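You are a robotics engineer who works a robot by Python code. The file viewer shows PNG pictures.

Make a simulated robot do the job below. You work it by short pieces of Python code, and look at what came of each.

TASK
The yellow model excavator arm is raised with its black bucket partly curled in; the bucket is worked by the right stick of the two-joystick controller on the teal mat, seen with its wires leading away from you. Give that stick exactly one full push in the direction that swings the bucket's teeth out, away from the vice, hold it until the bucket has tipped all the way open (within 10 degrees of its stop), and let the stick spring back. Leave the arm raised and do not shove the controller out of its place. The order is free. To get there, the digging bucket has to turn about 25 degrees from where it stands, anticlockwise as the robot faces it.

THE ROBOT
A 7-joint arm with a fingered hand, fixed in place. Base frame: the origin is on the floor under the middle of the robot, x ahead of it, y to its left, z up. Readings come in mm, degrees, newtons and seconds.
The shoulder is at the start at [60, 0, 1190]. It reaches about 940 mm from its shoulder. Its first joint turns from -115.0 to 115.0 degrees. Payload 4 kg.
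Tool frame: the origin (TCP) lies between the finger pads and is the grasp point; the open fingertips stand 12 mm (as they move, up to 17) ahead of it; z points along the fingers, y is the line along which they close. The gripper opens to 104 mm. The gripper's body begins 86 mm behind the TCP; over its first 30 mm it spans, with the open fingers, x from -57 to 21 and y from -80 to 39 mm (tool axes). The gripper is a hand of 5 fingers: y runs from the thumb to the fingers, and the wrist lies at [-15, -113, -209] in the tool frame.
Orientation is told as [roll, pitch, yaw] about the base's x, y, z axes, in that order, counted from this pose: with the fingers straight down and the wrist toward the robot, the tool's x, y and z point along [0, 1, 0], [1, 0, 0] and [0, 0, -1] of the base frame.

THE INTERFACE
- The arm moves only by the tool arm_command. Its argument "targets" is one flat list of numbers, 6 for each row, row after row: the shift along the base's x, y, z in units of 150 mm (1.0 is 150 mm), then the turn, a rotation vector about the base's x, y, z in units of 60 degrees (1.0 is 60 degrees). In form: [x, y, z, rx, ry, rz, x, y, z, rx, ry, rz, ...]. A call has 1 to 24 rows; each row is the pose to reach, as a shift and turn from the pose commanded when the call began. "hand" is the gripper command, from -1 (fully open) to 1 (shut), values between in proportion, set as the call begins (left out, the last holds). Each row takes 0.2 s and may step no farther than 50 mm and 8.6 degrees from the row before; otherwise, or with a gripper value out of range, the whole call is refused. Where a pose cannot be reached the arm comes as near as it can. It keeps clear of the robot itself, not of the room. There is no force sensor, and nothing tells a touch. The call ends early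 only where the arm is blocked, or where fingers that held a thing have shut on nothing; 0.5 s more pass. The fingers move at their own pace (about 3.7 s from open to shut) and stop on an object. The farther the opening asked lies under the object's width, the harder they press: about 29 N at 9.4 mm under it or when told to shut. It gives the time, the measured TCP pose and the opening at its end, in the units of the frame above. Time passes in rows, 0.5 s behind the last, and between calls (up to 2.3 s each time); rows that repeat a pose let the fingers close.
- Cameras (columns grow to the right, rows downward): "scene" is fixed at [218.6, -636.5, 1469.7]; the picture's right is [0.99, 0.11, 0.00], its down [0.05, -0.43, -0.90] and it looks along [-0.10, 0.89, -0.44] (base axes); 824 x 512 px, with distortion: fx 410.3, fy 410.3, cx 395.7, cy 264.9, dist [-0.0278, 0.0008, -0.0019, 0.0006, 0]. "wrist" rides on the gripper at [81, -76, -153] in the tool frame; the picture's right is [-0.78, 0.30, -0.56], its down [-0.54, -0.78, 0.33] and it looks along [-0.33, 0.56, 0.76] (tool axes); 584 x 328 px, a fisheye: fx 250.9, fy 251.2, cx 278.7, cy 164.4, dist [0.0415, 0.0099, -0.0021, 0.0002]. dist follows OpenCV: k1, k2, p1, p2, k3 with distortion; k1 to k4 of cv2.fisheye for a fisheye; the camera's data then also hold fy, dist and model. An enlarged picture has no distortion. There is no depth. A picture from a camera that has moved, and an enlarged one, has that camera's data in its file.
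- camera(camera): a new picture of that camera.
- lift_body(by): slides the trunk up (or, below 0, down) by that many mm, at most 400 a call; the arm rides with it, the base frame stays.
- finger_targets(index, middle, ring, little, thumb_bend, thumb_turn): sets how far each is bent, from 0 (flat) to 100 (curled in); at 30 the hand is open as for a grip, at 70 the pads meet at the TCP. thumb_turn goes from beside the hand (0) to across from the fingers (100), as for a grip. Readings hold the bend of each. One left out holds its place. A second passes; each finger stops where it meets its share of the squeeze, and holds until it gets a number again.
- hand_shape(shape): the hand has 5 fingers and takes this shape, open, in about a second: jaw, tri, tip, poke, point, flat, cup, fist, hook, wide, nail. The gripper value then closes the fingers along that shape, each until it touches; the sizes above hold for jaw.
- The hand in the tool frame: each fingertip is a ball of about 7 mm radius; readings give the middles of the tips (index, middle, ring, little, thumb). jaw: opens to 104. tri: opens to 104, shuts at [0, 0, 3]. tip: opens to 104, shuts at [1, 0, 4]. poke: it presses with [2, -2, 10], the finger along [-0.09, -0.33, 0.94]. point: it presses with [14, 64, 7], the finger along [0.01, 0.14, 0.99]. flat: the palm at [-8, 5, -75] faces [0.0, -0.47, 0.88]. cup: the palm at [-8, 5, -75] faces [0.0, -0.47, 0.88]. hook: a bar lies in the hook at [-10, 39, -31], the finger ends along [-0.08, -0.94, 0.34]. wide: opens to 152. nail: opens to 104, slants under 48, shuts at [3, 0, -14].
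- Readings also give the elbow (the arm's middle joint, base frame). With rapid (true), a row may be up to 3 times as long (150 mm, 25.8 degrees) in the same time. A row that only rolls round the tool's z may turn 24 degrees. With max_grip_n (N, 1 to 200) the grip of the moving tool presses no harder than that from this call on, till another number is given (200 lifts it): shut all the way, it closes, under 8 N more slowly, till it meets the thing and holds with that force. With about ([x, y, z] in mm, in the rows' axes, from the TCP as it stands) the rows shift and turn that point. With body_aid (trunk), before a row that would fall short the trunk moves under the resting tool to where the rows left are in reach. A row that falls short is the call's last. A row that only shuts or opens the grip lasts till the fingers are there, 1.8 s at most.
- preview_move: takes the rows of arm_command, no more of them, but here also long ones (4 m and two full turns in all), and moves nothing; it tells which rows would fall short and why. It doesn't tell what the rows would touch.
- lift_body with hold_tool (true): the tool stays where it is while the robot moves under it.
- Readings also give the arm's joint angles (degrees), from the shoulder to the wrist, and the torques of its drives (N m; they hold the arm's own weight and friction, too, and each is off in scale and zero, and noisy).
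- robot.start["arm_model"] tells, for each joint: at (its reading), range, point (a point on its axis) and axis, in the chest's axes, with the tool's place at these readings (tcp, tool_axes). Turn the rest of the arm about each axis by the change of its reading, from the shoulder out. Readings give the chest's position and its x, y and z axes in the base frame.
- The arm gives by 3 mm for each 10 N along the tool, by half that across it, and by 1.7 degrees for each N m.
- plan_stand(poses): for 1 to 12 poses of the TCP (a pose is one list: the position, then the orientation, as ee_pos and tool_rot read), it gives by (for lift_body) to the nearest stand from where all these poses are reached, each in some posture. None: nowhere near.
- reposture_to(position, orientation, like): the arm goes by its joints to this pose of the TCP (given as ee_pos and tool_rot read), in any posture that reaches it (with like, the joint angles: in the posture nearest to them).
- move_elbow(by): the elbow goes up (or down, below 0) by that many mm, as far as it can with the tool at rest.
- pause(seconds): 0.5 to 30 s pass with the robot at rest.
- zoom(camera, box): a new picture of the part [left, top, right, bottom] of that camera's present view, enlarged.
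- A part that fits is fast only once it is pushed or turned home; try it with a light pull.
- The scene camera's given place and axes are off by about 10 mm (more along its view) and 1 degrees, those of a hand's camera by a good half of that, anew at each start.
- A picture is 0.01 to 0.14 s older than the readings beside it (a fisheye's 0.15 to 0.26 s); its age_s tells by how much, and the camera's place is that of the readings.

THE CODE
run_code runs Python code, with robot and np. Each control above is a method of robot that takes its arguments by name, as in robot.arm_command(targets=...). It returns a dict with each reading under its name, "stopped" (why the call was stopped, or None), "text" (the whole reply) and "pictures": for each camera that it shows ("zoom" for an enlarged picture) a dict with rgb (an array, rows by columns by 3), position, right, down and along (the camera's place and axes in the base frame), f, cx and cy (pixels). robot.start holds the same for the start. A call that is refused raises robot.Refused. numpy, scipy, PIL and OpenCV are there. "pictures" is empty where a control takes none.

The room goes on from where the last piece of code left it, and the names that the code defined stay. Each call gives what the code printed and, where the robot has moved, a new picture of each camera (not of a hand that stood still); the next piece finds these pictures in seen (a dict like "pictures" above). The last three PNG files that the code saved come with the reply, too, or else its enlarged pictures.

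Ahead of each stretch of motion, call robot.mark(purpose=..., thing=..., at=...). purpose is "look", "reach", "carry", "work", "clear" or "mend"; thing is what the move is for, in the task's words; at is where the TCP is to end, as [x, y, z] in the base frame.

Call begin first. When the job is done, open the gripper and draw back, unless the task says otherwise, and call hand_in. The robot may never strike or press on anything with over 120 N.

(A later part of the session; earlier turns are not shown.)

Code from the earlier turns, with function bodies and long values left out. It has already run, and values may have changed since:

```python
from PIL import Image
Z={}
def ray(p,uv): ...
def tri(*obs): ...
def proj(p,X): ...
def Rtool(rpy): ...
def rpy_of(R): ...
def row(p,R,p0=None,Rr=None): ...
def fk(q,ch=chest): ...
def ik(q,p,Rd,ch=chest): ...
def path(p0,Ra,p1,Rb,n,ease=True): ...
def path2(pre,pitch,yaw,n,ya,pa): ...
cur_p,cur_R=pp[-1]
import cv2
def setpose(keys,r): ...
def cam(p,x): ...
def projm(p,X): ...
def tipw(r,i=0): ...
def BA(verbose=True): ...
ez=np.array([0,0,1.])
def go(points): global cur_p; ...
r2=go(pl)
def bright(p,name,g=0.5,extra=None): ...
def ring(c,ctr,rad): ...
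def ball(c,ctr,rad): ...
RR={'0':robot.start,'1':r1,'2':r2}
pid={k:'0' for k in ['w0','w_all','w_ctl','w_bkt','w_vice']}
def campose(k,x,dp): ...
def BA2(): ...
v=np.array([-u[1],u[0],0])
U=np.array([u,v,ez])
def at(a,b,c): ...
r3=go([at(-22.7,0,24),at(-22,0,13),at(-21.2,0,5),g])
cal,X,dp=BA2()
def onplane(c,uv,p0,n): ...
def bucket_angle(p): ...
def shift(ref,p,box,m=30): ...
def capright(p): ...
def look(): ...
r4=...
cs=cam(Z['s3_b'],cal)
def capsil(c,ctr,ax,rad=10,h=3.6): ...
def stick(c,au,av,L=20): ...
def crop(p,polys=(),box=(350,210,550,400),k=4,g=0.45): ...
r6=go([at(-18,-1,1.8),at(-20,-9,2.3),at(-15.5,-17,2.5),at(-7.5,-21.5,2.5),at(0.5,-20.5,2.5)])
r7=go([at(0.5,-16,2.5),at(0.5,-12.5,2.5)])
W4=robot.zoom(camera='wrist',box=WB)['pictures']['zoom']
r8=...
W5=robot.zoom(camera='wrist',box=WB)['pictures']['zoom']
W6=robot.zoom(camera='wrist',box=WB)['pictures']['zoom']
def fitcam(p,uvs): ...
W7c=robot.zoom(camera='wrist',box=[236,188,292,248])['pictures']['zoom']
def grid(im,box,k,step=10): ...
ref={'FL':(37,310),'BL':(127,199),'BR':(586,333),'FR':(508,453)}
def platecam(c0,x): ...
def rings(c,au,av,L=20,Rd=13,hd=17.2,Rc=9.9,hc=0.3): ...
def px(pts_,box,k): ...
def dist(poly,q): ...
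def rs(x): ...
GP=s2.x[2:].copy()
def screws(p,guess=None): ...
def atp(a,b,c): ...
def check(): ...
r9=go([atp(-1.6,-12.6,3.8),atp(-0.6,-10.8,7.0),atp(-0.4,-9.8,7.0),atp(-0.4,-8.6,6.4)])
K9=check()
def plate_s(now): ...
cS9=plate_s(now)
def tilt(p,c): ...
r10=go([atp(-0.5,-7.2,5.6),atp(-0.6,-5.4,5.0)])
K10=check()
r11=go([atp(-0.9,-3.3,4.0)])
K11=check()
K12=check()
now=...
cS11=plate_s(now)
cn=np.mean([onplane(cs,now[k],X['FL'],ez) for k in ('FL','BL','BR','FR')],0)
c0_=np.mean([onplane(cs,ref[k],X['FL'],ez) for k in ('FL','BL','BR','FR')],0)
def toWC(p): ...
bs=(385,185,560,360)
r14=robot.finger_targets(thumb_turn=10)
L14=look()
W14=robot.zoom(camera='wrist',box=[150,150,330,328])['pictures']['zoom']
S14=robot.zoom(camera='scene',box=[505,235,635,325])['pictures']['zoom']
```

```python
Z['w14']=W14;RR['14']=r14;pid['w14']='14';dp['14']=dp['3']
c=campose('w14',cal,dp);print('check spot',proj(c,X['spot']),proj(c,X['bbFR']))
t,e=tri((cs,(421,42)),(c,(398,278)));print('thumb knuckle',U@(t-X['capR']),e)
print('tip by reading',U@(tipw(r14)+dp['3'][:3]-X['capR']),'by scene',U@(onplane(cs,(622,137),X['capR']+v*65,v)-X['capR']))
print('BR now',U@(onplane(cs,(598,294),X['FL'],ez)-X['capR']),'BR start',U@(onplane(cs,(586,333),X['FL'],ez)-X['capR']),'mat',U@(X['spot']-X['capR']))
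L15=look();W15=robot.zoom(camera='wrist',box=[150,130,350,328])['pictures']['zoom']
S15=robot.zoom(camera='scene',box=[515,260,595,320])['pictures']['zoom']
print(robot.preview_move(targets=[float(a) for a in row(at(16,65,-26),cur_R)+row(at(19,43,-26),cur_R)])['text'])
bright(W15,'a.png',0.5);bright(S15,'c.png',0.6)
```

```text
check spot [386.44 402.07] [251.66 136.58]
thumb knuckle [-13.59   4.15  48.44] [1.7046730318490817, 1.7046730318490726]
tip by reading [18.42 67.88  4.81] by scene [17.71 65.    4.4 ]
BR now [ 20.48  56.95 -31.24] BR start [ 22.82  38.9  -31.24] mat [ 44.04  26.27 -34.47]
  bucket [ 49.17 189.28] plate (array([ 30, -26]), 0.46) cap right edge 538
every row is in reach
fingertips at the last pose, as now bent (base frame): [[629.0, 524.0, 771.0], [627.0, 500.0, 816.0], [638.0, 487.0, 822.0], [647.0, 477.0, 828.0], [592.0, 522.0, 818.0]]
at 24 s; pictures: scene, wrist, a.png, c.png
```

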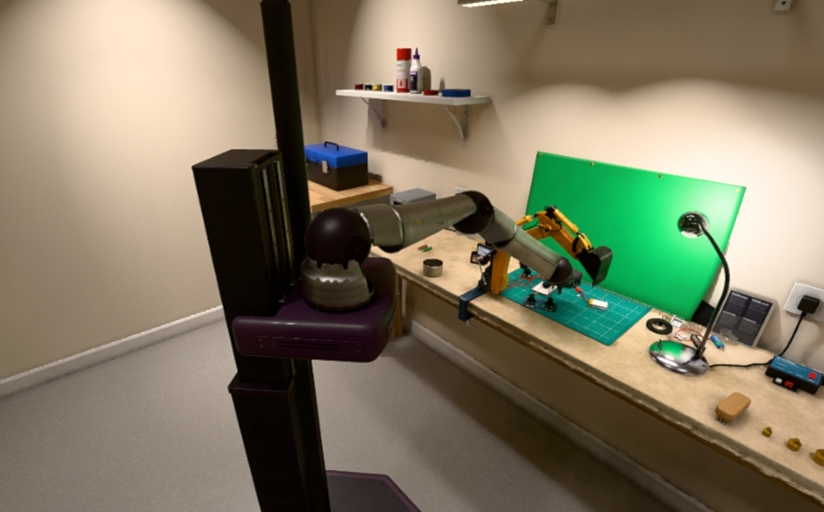

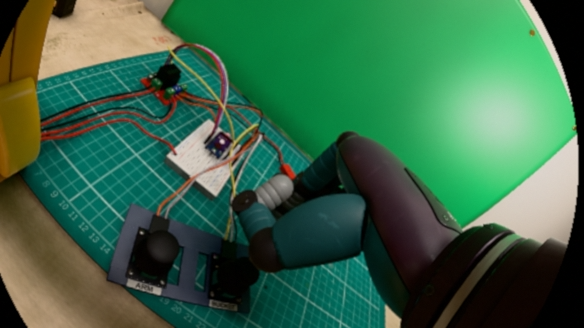

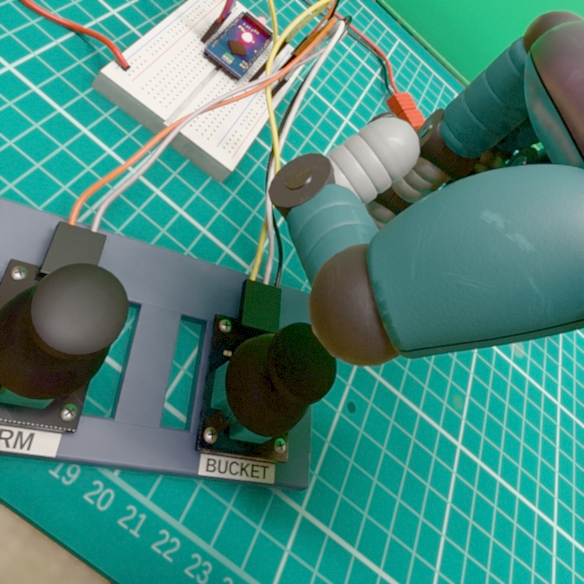

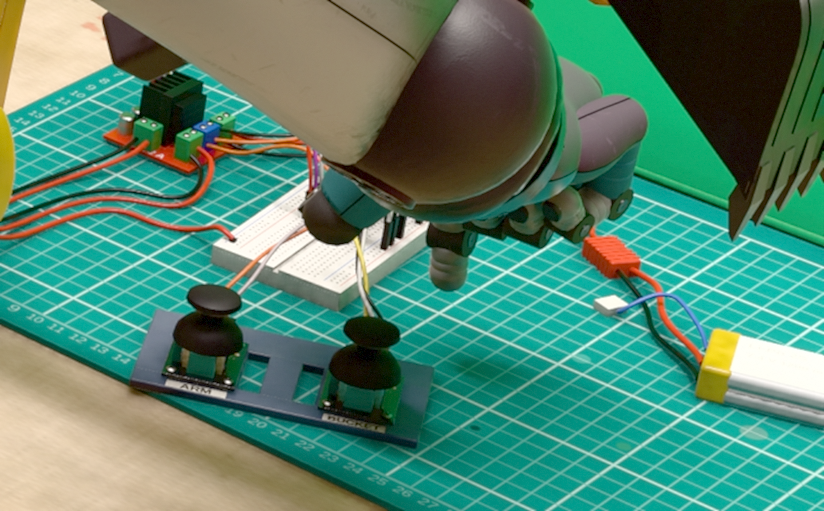

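```python
rel0=np.array([17.7,65,4.4]);cmd0=cur_p.copy()
robot.mark(purpose='mend',thing='two-joystick controller',at=[float(q) for q in at(17.8,46,-27.6)])
r16=go([at(16.5,65,-5),at(15,65,-16),at(14.2,65,-24),at(14,64,-27.6),at(14.8,60,-27.6),at(16,55.5,-27.6),at(17,50.5,-27.6),at(17.8,46,-27.6)])
L16=look();W16=robot.zoom(camera='wrist',box=[130,150,330,328])['pictures']['zoom']
orig=[ref[k] for k in ('FL','BL','BR','FR')]
bright(W16,'a.png',0.5);bright(L16['s'],'b.png',0.5,[(orig,(255,0,0))]);bright(L16['b'],'c.png',0.8)
```

```text
None 26.0 cmd [630.7  524.88 770.89] ee [631.1, 526.6, 772.1] [0.0, -19.9, 59.7] tip [630.44 529.44 769.78] [2.0, 1.2, 2.9] [71.0, 93.0, 95.0, 96.0, 100.0, 11.0] [-44.6, 96.2, -24.5, 37.0, -55.8, -28.0, 67.5]
  bucket [ 49.18 189.28] plate (array([23, -3]), 0.75) cap right edge 599
at 26 s; pictures: scene, wrist, a.png, b.png, c.png
```

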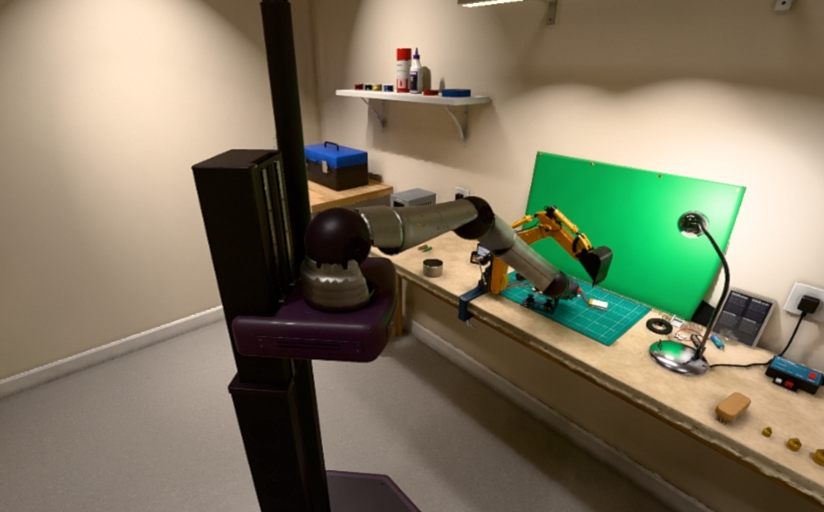

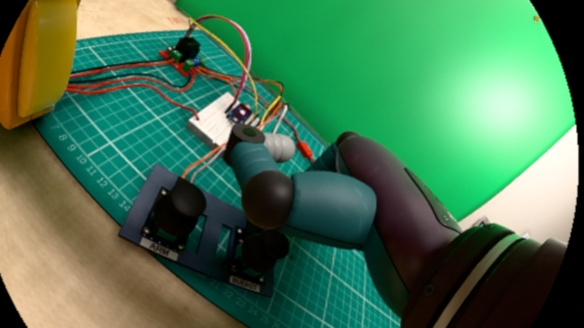

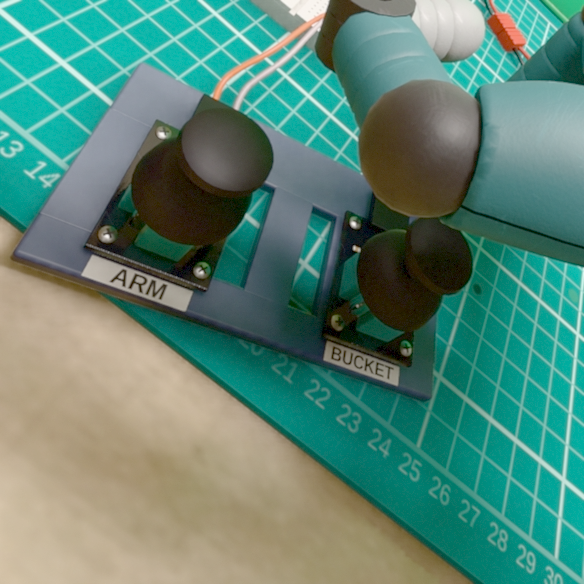

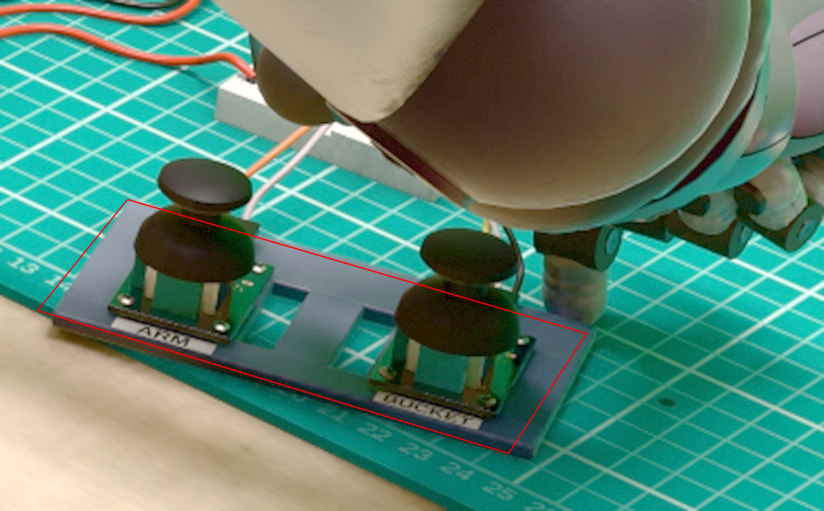

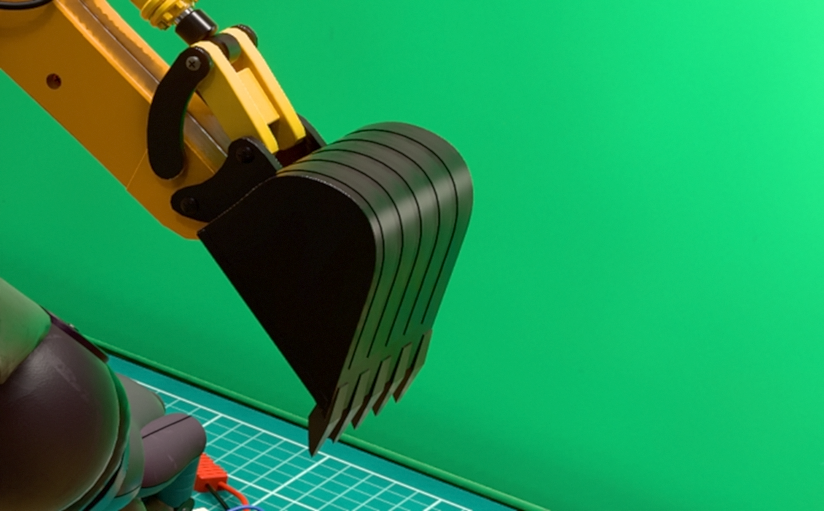

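```python
robot.mark(purpose='mend',thing='two-joystick controller',at=[float(q) for q in at(17.3,42,-27.6)])
r17=go([at(17.3,42,-27.6)])
end=at(-38,-135,98)
robot.mark(purpose='clear',thing='two-joystick controller',at=[float(q) for q in end])
r18=go([at(18,45,-22),at(19.5,44,-2),at(19,30,17),at(13,3,23),at(4,-32,33),at(-10,-70,50),at(-25,-104,73),at(-35,-127,91),end])
r19=robot.hand_shape(shape='jaw');print(r19['text'])
L19=look()
F=robot.zoom(camera='scene',box=[450,190,680,350])['pictures']['zoom']
print('dipper shift',shift(Z['bk3'],L19['b'],(35,50,130,130),20),'left stick',shift(Z['s3_b'],L19['s'],(115,150,250,285),20),'right stick',shift(Z['s2_b'],L19['s'],(375,228,505,362),20))
bright({'rgb':np.vstack([Z['s_all']['rgb'],F['rgb']])},'a.png',0.8);bright(L19['s'],'b.png',0.5,[(orig,(255,0,0))]);bright(L19['b'],'c.png',0.8)
```

```text
None 26.6 cmd [628.28 521.65 770.89] ee [628.4, 521.2, 772.7] [0.0, -19.8, 59.7] tip [627.74 524.03 770.38] [2.0, 1.2, 2.9] [71.0, 93.0, 95.0, 96.0, 100.0, 11.0] [-44.8, 95.3, -24.3, 39.2, -54.4, -28.7, 65.6]
None 28.9 cmd [492.65 395.2  896.49] ee [490.9, 394.4, 898.2] [0.0, -19.9, 59.7] tip [489.06 396.4  895.41] [2.6, -0.2, 2.9] [71.0, 93.0, 95.0, 96.0, 100.0, 11.0] [-56.0, 61.8, -28.6, 101.4, -37.2, -50.7, 38.6]
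time_s: 29.8
ee_pos: [490.9, 394.3, 898.2]
tool_rot: [0.1, -19.7, 60.0]
width: 96.3
shape: jaw
bend: [34.0, 32.0, 35.0, 41.0, 34.0, 93.0]
fingertips: [[5.6, 52.9, 4.0], [-11.3, 57.1, 4.2], [-27.8, 53.3, 2.6], [-43.8, 48.1, -14.5], [7.1, -55.3, 3.0]]
joint angles: [-55.9, 61.7, -28.6, 101.4, -37.3, -50.7, 38.7]
joint torques: [-0.11, -17.79, -3.27, -3.89, 0.71, -0.9, -0.07]
elbow: [232.9, 256.4, 1354.9]
trunk travel left (down, up): [-770.0, 220.0]
chest position: [2.0, 2.5, 1189.5]
chest axes: [[1.0, 0.0, -0.0013], [0.0, 1.0, -0.002], [0.0013, 0.002, 1.0]]
  bucket [ 49.17 189.28] plate (array([4, 2]), 0.88) cap right edge 502
dipper shift (array([0, 0]), 0.98) left stick (array([4, 2]), 0.93) right stick (array([4, 2]), 0.91)
at 30 s; pictures: scene, wrist, a.png, b.png, c.png
```

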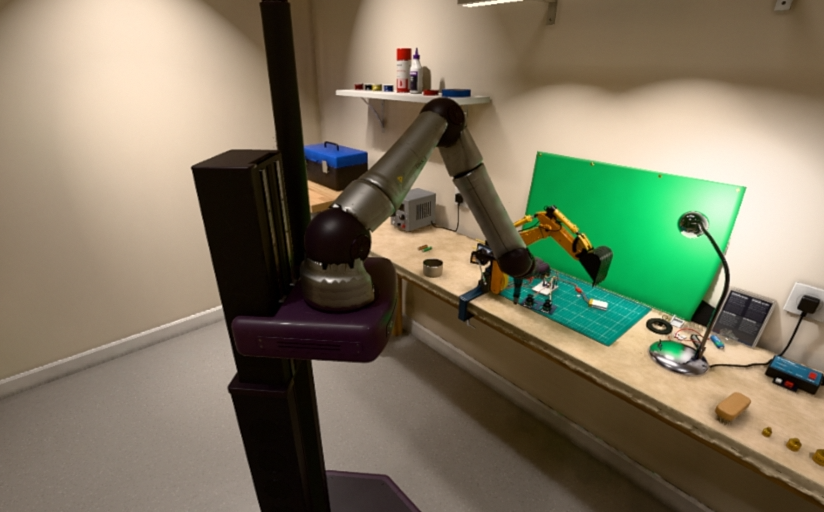

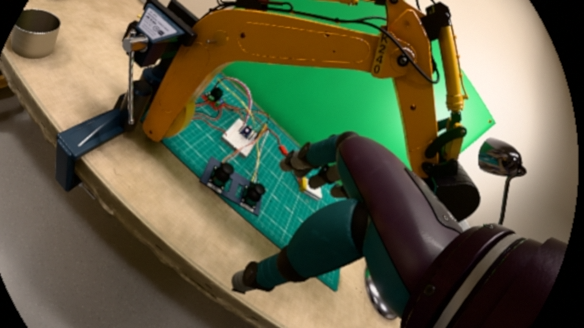

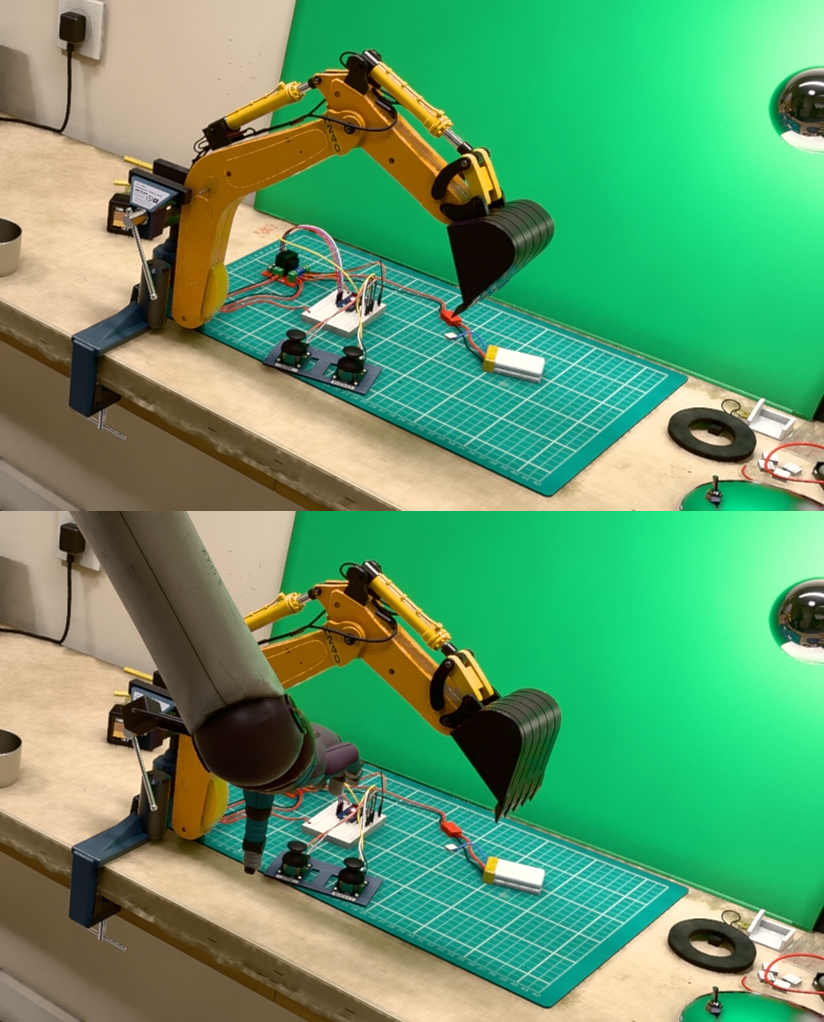

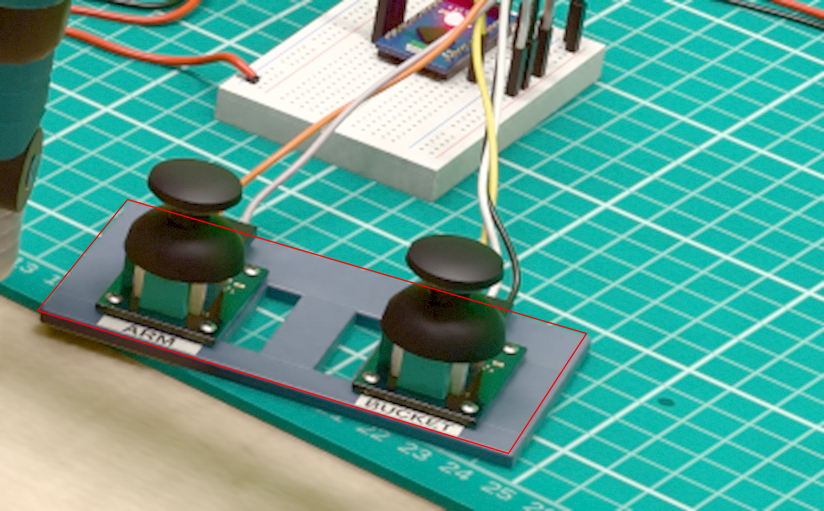

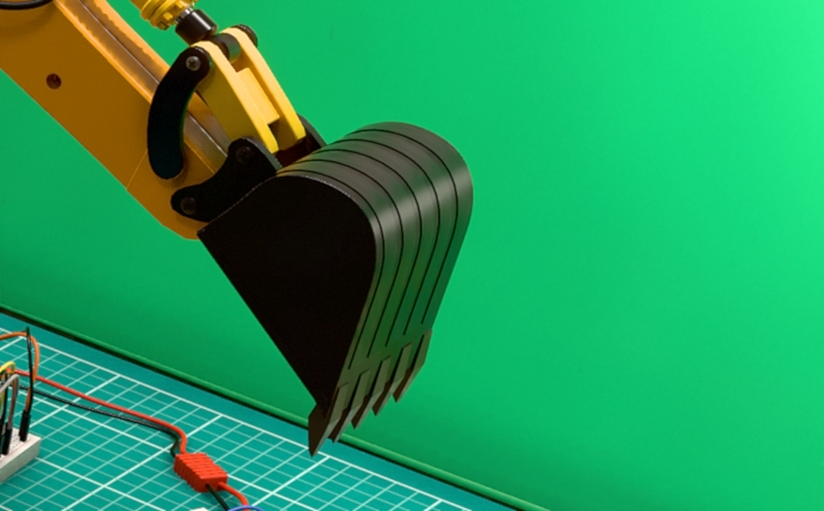

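Request:
hand_in()

```text
Handed in.
```

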